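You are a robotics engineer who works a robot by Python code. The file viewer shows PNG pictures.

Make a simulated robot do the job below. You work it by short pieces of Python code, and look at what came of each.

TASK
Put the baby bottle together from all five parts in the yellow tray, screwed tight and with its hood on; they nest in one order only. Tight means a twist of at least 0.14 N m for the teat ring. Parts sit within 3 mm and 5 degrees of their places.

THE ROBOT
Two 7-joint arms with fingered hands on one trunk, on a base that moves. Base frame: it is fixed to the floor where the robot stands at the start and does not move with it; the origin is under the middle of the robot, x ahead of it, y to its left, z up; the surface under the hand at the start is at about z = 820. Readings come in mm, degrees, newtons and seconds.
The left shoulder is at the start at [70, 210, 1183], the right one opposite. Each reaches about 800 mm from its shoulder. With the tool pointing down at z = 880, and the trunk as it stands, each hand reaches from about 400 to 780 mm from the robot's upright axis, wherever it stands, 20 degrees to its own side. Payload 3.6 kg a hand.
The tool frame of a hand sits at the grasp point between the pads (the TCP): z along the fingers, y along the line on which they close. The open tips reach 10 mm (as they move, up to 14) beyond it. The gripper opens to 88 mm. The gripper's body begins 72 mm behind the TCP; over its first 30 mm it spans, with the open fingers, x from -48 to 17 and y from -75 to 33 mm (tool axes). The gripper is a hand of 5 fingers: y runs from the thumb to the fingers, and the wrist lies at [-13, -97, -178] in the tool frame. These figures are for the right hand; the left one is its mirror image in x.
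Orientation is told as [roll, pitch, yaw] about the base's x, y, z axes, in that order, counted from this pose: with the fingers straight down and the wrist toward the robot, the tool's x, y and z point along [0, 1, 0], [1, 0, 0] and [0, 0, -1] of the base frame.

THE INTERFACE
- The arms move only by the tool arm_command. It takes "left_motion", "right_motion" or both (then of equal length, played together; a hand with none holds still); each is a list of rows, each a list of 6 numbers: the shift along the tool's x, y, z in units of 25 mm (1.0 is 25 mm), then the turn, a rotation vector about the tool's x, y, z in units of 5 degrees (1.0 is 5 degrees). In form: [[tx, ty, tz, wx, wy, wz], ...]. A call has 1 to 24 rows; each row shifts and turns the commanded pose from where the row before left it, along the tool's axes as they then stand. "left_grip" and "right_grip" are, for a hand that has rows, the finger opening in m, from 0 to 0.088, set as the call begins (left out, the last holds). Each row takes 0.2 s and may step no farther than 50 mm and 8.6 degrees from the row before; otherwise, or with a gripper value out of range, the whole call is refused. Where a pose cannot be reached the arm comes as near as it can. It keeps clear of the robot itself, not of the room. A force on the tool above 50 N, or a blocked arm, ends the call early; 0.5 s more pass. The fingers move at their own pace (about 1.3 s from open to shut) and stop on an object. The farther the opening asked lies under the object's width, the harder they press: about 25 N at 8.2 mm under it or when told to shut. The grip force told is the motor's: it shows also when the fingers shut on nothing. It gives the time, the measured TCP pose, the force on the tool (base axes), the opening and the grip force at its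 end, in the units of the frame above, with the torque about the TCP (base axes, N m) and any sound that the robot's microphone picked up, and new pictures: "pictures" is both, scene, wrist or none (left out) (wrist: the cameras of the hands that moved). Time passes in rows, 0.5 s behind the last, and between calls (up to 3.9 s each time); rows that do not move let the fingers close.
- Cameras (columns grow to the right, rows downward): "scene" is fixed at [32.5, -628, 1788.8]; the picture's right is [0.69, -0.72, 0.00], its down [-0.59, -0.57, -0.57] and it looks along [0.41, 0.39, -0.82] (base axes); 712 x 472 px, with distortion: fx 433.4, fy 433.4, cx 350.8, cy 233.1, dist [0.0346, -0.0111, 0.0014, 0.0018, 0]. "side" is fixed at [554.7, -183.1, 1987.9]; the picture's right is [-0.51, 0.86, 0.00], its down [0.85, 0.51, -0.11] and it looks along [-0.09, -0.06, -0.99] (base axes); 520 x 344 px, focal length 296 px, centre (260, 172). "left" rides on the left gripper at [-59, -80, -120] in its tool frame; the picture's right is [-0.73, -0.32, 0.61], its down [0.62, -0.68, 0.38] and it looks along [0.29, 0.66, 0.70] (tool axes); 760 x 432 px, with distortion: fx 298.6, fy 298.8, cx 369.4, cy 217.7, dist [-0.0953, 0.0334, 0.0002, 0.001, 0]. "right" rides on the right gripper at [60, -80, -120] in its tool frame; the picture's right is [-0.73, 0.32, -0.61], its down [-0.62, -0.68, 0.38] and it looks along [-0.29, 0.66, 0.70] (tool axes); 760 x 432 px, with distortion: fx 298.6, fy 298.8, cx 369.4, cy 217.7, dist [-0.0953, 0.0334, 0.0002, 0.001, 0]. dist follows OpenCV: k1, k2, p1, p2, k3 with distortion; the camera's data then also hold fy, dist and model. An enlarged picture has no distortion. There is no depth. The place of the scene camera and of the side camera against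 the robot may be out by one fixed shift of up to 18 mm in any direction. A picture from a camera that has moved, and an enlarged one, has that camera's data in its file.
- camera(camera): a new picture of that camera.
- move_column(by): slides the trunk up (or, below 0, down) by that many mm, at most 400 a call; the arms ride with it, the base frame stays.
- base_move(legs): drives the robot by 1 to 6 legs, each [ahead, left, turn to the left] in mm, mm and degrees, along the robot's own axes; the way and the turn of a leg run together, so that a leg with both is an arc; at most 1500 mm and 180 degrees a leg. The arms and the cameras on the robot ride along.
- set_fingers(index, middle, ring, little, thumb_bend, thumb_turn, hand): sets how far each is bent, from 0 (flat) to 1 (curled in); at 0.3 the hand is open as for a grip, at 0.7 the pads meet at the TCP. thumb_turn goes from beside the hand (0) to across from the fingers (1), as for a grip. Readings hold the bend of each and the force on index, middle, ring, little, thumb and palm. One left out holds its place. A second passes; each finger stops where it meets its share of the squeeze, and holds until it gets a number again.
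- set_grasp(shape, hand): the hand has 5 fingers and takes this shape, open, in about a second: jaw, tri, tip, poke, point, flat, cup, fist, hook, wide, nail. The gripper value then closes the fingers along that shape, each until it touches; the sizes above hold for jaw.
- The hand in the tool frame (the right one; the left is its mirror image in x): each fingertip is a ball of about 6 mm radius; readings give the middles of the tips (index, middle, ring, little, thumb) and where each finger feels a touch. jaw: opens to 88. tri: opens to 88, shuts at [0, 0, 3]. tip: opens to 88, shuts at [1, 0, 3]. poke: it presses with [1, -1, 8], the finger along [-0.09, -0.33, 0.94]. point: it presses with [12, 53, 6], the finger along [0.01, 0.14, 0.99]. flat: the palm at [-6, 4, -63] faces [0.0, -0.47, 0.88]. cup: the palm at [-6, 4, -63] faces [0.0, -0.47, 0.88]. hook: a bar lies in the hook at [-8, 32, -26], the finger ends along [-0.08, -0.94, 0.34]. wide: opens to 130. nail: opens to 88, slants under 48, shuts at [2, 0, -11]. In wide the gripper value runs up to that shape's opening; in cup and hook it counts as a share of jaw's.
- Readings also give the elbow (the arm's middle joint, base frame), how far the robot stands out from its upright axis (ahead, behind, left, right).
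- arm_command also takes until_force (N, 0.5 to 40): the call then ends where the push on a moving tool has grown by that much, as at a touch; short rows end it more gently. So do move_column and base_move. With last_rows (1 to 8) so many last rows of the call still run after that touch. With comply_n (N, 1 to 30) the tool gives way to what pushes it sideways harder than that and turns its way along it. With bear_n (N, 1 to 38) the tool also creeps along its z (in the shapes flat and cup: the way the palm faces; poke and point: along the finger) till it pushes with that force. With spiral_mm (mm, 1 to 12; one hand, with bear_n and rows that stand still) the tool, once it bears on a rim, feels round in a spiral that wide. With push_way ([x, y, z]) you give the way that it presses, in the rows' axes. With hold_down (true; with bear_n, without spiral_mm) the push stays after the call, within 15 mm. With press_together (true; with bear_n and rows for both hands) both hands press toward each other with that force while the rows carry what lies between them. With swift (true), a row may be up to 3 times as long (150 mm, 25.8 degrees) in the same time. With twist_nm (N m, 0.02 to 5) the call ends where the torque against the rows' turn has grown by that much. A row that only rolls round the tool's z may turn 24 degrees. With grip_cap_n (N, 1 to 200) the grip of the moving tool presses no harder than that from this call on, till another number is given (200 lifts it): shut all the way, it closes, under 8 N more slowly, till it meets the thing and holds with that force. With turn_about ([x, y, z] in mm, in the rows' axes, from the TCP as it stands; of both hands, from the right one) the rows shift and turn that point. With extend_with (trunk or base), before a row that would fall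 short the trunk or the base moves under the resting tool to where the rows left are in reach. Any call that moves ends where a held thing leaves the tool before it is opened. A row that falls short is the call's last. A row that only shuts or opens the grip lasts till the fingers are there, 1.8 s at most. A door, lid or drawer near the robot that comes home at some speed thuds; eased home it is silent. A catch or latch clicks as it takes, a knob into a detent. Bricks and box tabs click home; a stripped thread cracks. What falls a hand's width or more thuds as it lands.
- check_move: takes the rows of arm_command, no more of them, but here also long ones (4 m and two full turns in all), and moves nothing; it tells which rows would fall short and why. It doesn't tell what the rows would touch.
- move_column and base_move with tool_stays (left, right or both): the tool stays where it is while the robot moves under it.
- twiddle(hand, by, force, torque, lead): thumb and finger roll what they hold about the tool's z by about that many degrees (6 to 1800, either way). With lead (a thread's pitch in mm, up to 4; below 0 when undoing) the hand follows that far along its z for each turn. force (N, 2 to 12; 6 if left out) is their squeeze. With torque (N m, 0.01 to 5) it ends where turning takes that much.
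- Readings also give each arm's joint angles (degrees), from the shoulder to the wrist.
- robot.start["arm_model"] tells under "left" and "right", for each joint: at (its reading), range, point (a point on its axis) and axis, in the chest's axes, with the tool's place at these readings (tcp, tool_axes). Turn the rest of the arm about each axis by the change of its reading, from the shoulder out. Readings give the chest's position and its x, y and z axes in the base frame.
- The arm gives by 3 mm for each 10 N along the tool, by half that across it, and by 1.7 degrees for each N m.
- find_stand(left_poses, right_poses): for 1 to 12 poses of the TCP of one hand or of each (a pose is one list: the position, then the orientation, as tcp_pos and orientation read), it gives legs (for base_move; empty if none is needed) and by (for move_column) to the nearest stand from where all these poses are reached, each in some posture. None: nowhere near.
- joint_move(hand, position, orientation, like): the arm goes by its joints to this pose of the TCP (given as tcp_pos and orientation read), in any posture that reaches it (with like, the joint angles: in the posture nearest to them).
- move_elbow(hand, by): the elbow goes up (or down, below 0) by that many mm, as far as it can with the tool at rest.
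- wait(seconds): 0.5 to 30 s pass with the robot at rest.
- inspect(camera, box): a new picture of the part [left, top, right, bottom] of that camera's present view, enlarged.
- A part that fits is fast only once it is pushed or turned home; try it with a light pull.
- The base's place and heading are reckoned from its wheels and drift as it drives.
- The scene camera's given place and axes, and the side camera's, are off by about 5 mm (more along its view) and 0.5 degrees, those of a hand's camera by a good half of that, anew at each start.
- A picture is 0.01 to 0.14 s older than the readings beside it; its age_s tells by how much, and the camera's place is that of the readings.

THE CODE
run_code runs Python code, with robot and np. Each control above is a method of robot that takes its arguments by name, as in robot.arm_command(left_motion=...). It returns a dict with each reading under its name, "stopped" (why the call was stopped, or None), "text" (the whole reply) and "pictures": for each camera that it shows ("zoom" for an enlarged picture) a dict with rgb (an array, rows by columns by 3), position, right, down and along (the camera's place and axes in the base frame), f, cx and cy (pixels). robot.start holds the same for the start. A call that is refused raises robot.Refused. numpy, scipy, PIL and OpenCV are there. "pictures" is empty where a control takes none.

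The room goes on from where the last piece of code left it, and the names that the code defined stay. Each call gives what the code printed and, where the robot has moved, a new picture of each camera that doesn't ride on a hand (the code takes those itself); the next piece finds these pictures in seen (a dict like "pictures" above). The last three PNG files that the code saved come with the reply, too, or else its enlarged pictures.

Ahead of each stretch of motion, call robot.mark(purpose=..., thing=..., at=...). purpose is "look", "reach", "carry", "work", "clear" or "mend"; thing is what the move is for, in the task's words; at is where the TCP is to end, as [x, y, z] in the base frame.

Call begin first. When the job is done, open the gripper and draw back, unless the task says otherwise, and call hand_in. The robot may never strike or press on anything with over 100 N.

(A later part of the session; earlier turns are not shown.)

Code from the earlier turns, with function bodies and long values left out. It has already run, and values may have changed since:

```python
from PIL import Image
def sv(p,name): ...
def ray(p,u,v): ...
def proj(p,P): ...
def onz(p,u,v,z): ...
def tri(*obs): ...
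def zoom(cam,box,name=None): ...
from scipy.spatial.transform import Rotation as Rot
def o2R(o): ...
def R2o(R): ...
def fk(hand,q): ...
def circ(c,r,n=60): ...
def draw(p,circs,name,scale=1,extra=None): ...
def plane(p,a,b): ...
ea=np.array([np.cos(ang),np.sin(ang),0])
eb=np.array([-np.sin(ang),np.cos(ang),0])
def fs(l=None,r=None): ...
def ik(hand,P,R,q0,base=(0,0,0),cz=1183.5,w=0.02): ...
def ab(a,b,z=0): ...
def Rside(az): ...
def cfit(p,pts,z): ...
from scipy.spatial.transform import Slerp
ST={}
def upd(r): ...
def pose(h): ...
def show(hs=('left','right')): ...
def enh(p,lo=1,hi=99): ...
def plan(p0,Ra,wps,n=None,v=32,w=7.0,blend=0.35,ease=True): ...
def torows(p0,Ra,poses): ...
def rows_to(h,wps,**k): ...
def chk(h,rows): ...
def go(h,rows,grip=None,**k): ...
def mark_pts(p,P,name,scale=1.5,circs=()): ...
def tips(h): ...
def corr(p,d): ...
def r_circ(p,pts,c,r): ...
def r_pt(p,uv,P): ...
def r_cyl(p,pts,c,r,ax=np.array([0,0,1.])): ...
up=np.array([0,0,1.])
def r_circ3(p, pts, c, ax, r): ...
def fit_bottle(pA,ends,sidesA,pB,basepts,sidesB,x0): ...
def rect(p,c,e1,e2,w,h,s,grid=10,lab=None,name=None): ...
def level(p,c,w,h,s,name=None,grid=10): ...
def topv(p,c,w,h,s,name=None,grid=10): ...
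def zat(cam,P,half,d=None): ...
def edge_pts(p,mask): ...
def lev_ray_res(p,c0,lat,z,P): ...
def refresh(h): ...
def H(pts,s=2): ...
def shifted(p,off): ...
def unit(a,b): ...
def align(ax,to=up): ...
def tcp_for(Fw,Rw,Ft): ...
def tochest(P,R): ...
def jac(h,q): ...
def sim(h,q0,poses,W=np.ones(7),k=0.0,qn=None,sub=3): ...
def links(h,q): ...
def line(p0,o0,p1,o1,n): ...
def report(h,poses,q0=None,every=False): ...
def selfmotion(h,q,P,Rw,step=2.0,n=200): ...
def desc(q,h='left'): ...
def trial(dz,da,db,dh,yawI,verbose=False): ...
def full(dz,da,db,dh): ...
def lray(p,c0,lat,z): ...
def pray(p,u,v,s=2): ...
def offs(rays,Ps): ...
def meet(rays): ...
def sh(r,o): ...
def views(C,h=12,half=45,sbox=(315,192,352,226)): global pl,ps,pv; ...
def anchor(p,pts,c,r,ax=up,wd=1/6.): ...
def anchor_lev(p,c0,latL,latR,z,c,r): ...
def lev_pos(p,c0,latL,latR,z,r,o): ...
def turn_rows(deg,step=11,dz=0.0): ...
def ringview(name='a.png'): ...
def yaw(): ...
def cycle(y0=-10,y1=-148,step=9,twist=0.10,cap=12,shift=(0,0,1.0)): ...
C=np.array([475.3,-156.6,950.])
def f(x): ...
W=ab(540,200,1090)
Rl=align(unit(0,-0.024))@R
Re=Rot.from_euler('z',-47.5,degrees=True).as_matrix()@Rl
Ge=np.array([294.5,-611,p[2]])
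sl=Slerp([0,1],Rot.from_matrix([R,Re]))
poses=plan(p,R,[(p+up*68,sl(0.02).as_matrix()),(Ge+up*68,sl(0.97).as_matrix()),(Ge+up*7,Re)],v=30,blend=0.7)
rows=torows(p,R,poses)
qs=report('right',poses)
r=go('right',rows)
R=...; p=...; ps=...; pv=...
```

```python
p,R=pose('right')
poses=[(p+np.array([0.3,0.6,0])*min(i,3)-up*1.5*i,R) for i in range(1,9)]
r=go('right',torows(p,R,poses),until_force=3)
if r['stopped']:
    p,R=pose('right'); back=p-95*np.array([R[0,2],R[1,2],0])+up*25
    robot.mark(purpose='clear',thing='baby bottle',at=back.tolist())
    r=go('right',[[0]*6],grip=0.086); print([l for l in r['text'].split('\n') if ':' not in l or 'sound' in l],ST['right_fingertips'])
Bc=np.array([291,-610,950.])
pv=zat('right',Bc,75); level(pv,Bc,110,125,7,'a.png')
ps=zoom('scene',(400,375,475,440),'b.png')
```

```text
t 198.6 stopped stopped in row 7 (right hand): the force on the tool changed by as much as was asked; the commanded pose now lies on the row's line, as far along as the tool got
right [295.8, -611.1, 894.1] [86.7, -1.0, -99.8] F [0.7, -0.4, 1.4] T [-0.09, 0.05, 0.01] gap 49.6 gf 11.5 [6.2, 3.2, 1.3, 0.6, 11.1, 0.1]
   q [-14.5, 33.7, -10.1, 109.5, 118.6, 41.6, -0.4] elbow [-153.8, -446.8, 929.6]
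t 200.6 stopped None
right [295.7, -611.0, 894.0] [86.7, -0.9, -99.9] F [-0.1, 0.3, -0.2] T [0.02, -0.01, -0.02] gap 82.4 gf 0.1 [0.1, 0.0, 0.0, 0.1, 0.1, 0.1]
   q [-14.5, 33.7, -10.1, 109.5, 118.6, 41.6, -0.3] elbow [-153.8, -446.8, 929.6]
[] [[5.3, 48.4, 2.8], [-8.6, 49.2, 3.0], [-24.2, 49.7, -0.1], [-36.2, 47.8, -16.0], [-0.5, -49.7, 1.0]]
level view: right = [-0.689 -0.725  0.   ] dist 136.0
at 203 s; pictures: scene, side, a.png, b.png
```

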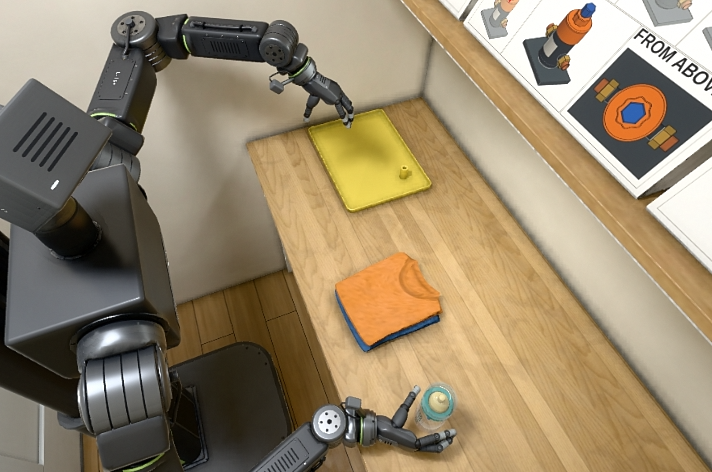

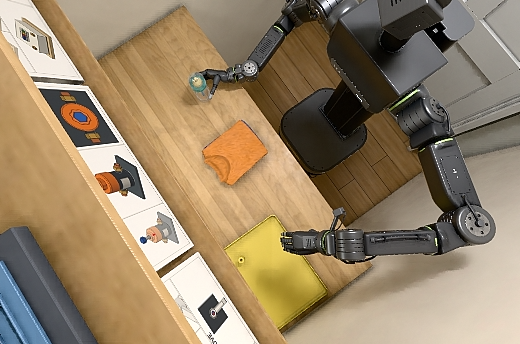

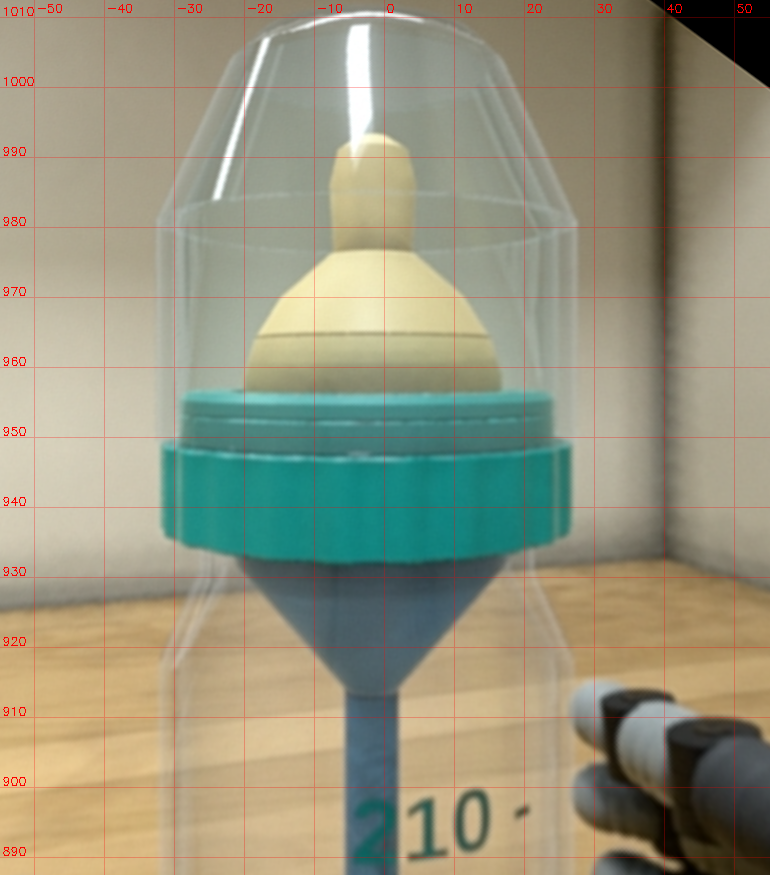

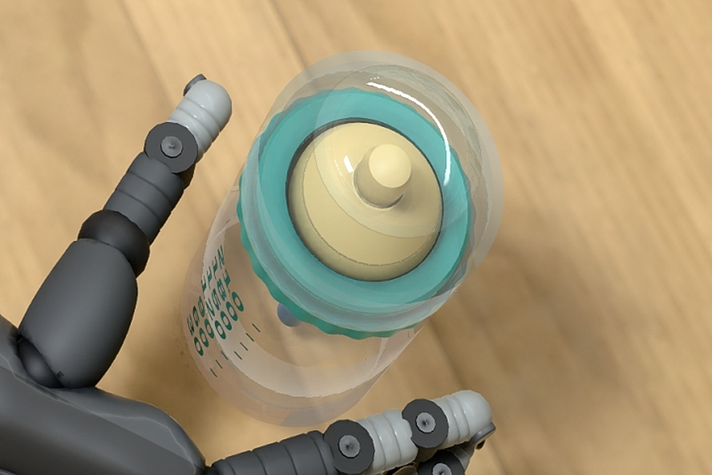

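```python
p,R=pose('right'); zd=np.array([R[0,2],R[1,2],0]); back=p-125*zd+up*45
robot.mark(purpose='clear',thing='baby bottle',at=back.tolist())
rows=rows_to('right',[(p-55*zd+up*6,R),(back,R)],v=22,blend=.6); chk('right',rows)
r=go('right',rows); print(r['text'])
Bc=np.array([291,-610,915.])
pv=zat('right',Bc,115); level(pv,Bc,130,210,5,'a.png')
ps=zoom('scene',(400,375,475,440),'b.png')
pl=zoom('scene',(270,40,450,220),'c.png')
```

```text
9 rows, max step 19.2 0.0
every row is in reach
right fingertips at the last pose, as now bent (base frame): [[166.0, -638.0, 944.0], [166.0, -638.0, 930.0], [162.0, -639.0, 916.0], [146.0, -633.0, 904.0], [181.0, -541.0, 937.0]]
t 206.0 stopped None
right [172.3, -591.0, 937.9] [86.7, -0.9, -99.8] F [-0.7, -0.2, -0.1] T [0.01, -0.02, 0.03] gap 82.4 gf 0.1 [0.0, 0.1, 0.0, 0.1, 0.0, 0.0]
   q [-46.5, 39.0, 7.8, 130.5, 115.5, 42.5, 8.3] elbow [-271.1, -427.7, 1005.1]
time_s: 206.0
left_tcp_pos: [574.6, -39.7, 1091.7]
left_orientation: [0.0, 0.4, -55.1]
left_force: [0.3, 0.5, -1.0]
left_wrist_torque: [0.01, 0.01, 0.02]
left_finger_gap: 81.8
left_gripper_force: 0.0
left_shape: jaw
left_bend: [0.3, 0.3, 0.3, 0.3, 0.36, 0.97]
left_finger forces: [0.0, 0.1, 0.0, 0.1, 0.0, 0.0]
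left_fingertips: [[-4.4, 50.1, 2.1], [9.2, 48.0, 4.8], [23.4, 49.8, 0.0], [36.2, 47.9, -16.1], [-0.1, -50.5, 0.9]]
left_joint angles: [121.6, 67.7, -114.4, 102.9, 100.8, -55.9, 2.3]
left_elbow: [349.8, 274.2, 1246.6]
right_tcp_pos: [172.3, -591.0, 937.9]
right_orientation: [86.7, -0.9, -99.8]
right_force: [-0.7, -0.2, -0.1]
right_wrist_torque: [0.01, -0.02, 0.03]
right_finger_gap: 82.4
right_gripper_force: 0.1
right_shape: jaw
right_bend: [0.31, 0.31, 0.31, 0.31, 0.34, 0.97]
right_finger forces: [0.0, 0.1, 0.0, 0.1, 0.0, 0.0]
right_fingertips: [[5.3, 48.4, 2.8], [-8.6, 49.2, 3.0], [-24.2, 49.7, -0.1], [-36.2, 47.8, -16.0], [-0.5, -49.7, 1.0]]
right_joint angles: [-46.5, 39.0, 7.8, 130.5, 115.5, 42.5, 8.3]
right_elbow: [-271.1, -427.7, 1005.1]
right joints allow a turn about the tool's z of: [40.0, -300.0]
trunk travel left (down, up): [-724.0, 216.0]
robot x, y, heading: [-32.7, -90.5, -24.1]
stands out: [601.0, 267.0, 555.0, 481.0]
chest position: [-28.5, -88.4, 1188.0]
chest axes: [[0.913, -0.4079, -0.0012], [0.4079, 0.913, -0.0002], [0.0012, -0.0003, 1.0]]
level view: right = [-0.464 -0.886  0.   ] dist 264.0
at 209 s; pictures: scene, side, a.png, b.png, c.png
```

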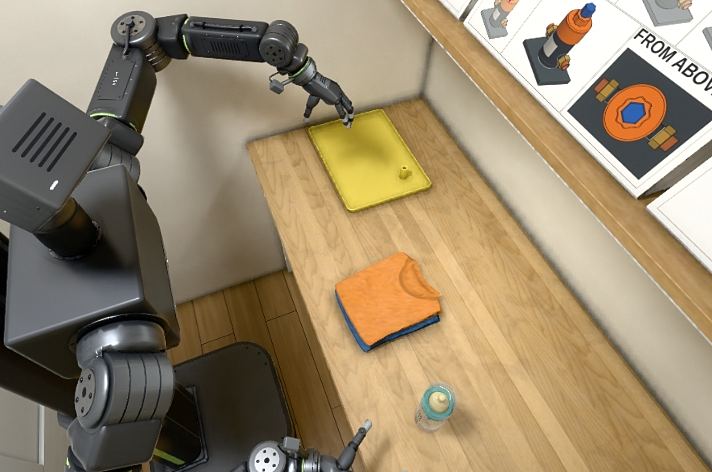

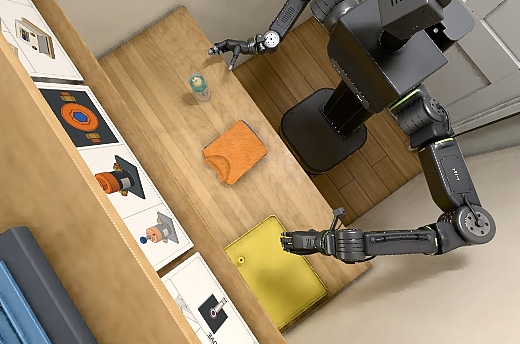

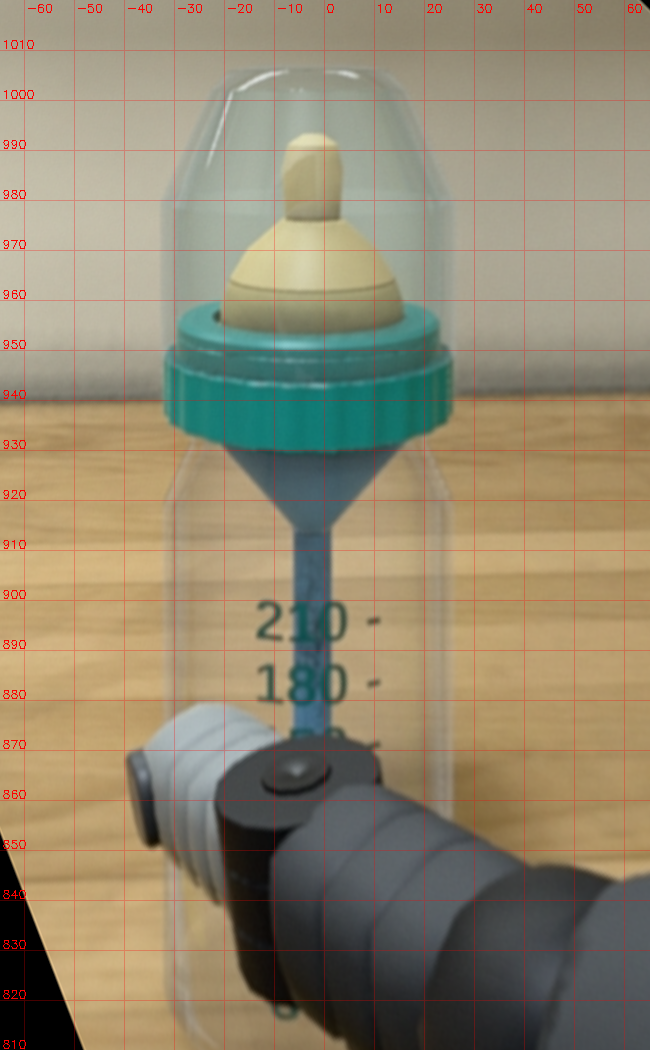

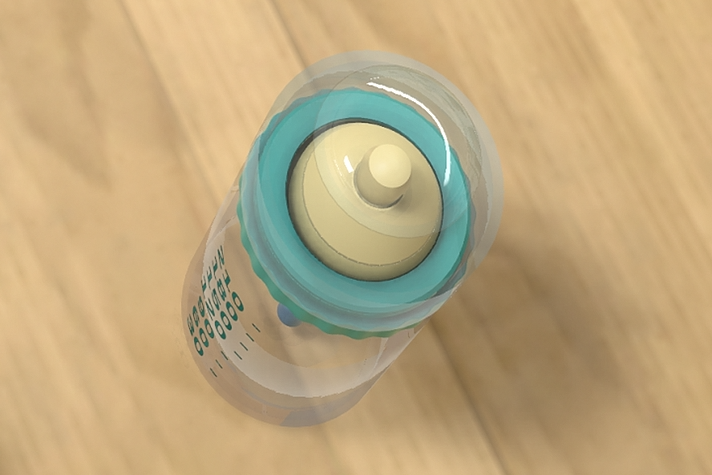

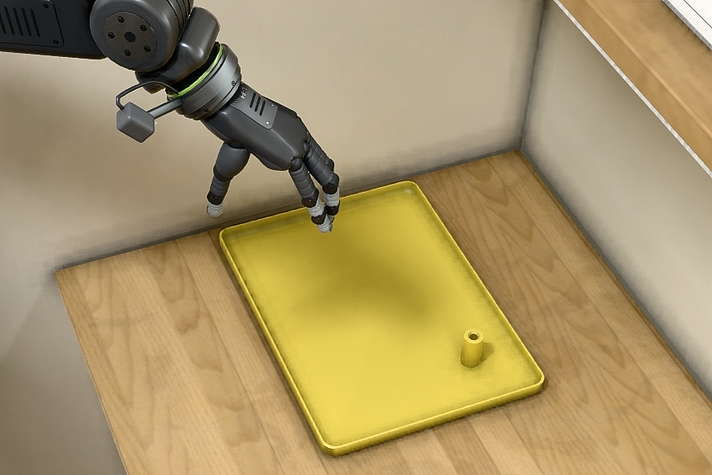

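Request:
hand_in()

```text
Handed in.
```

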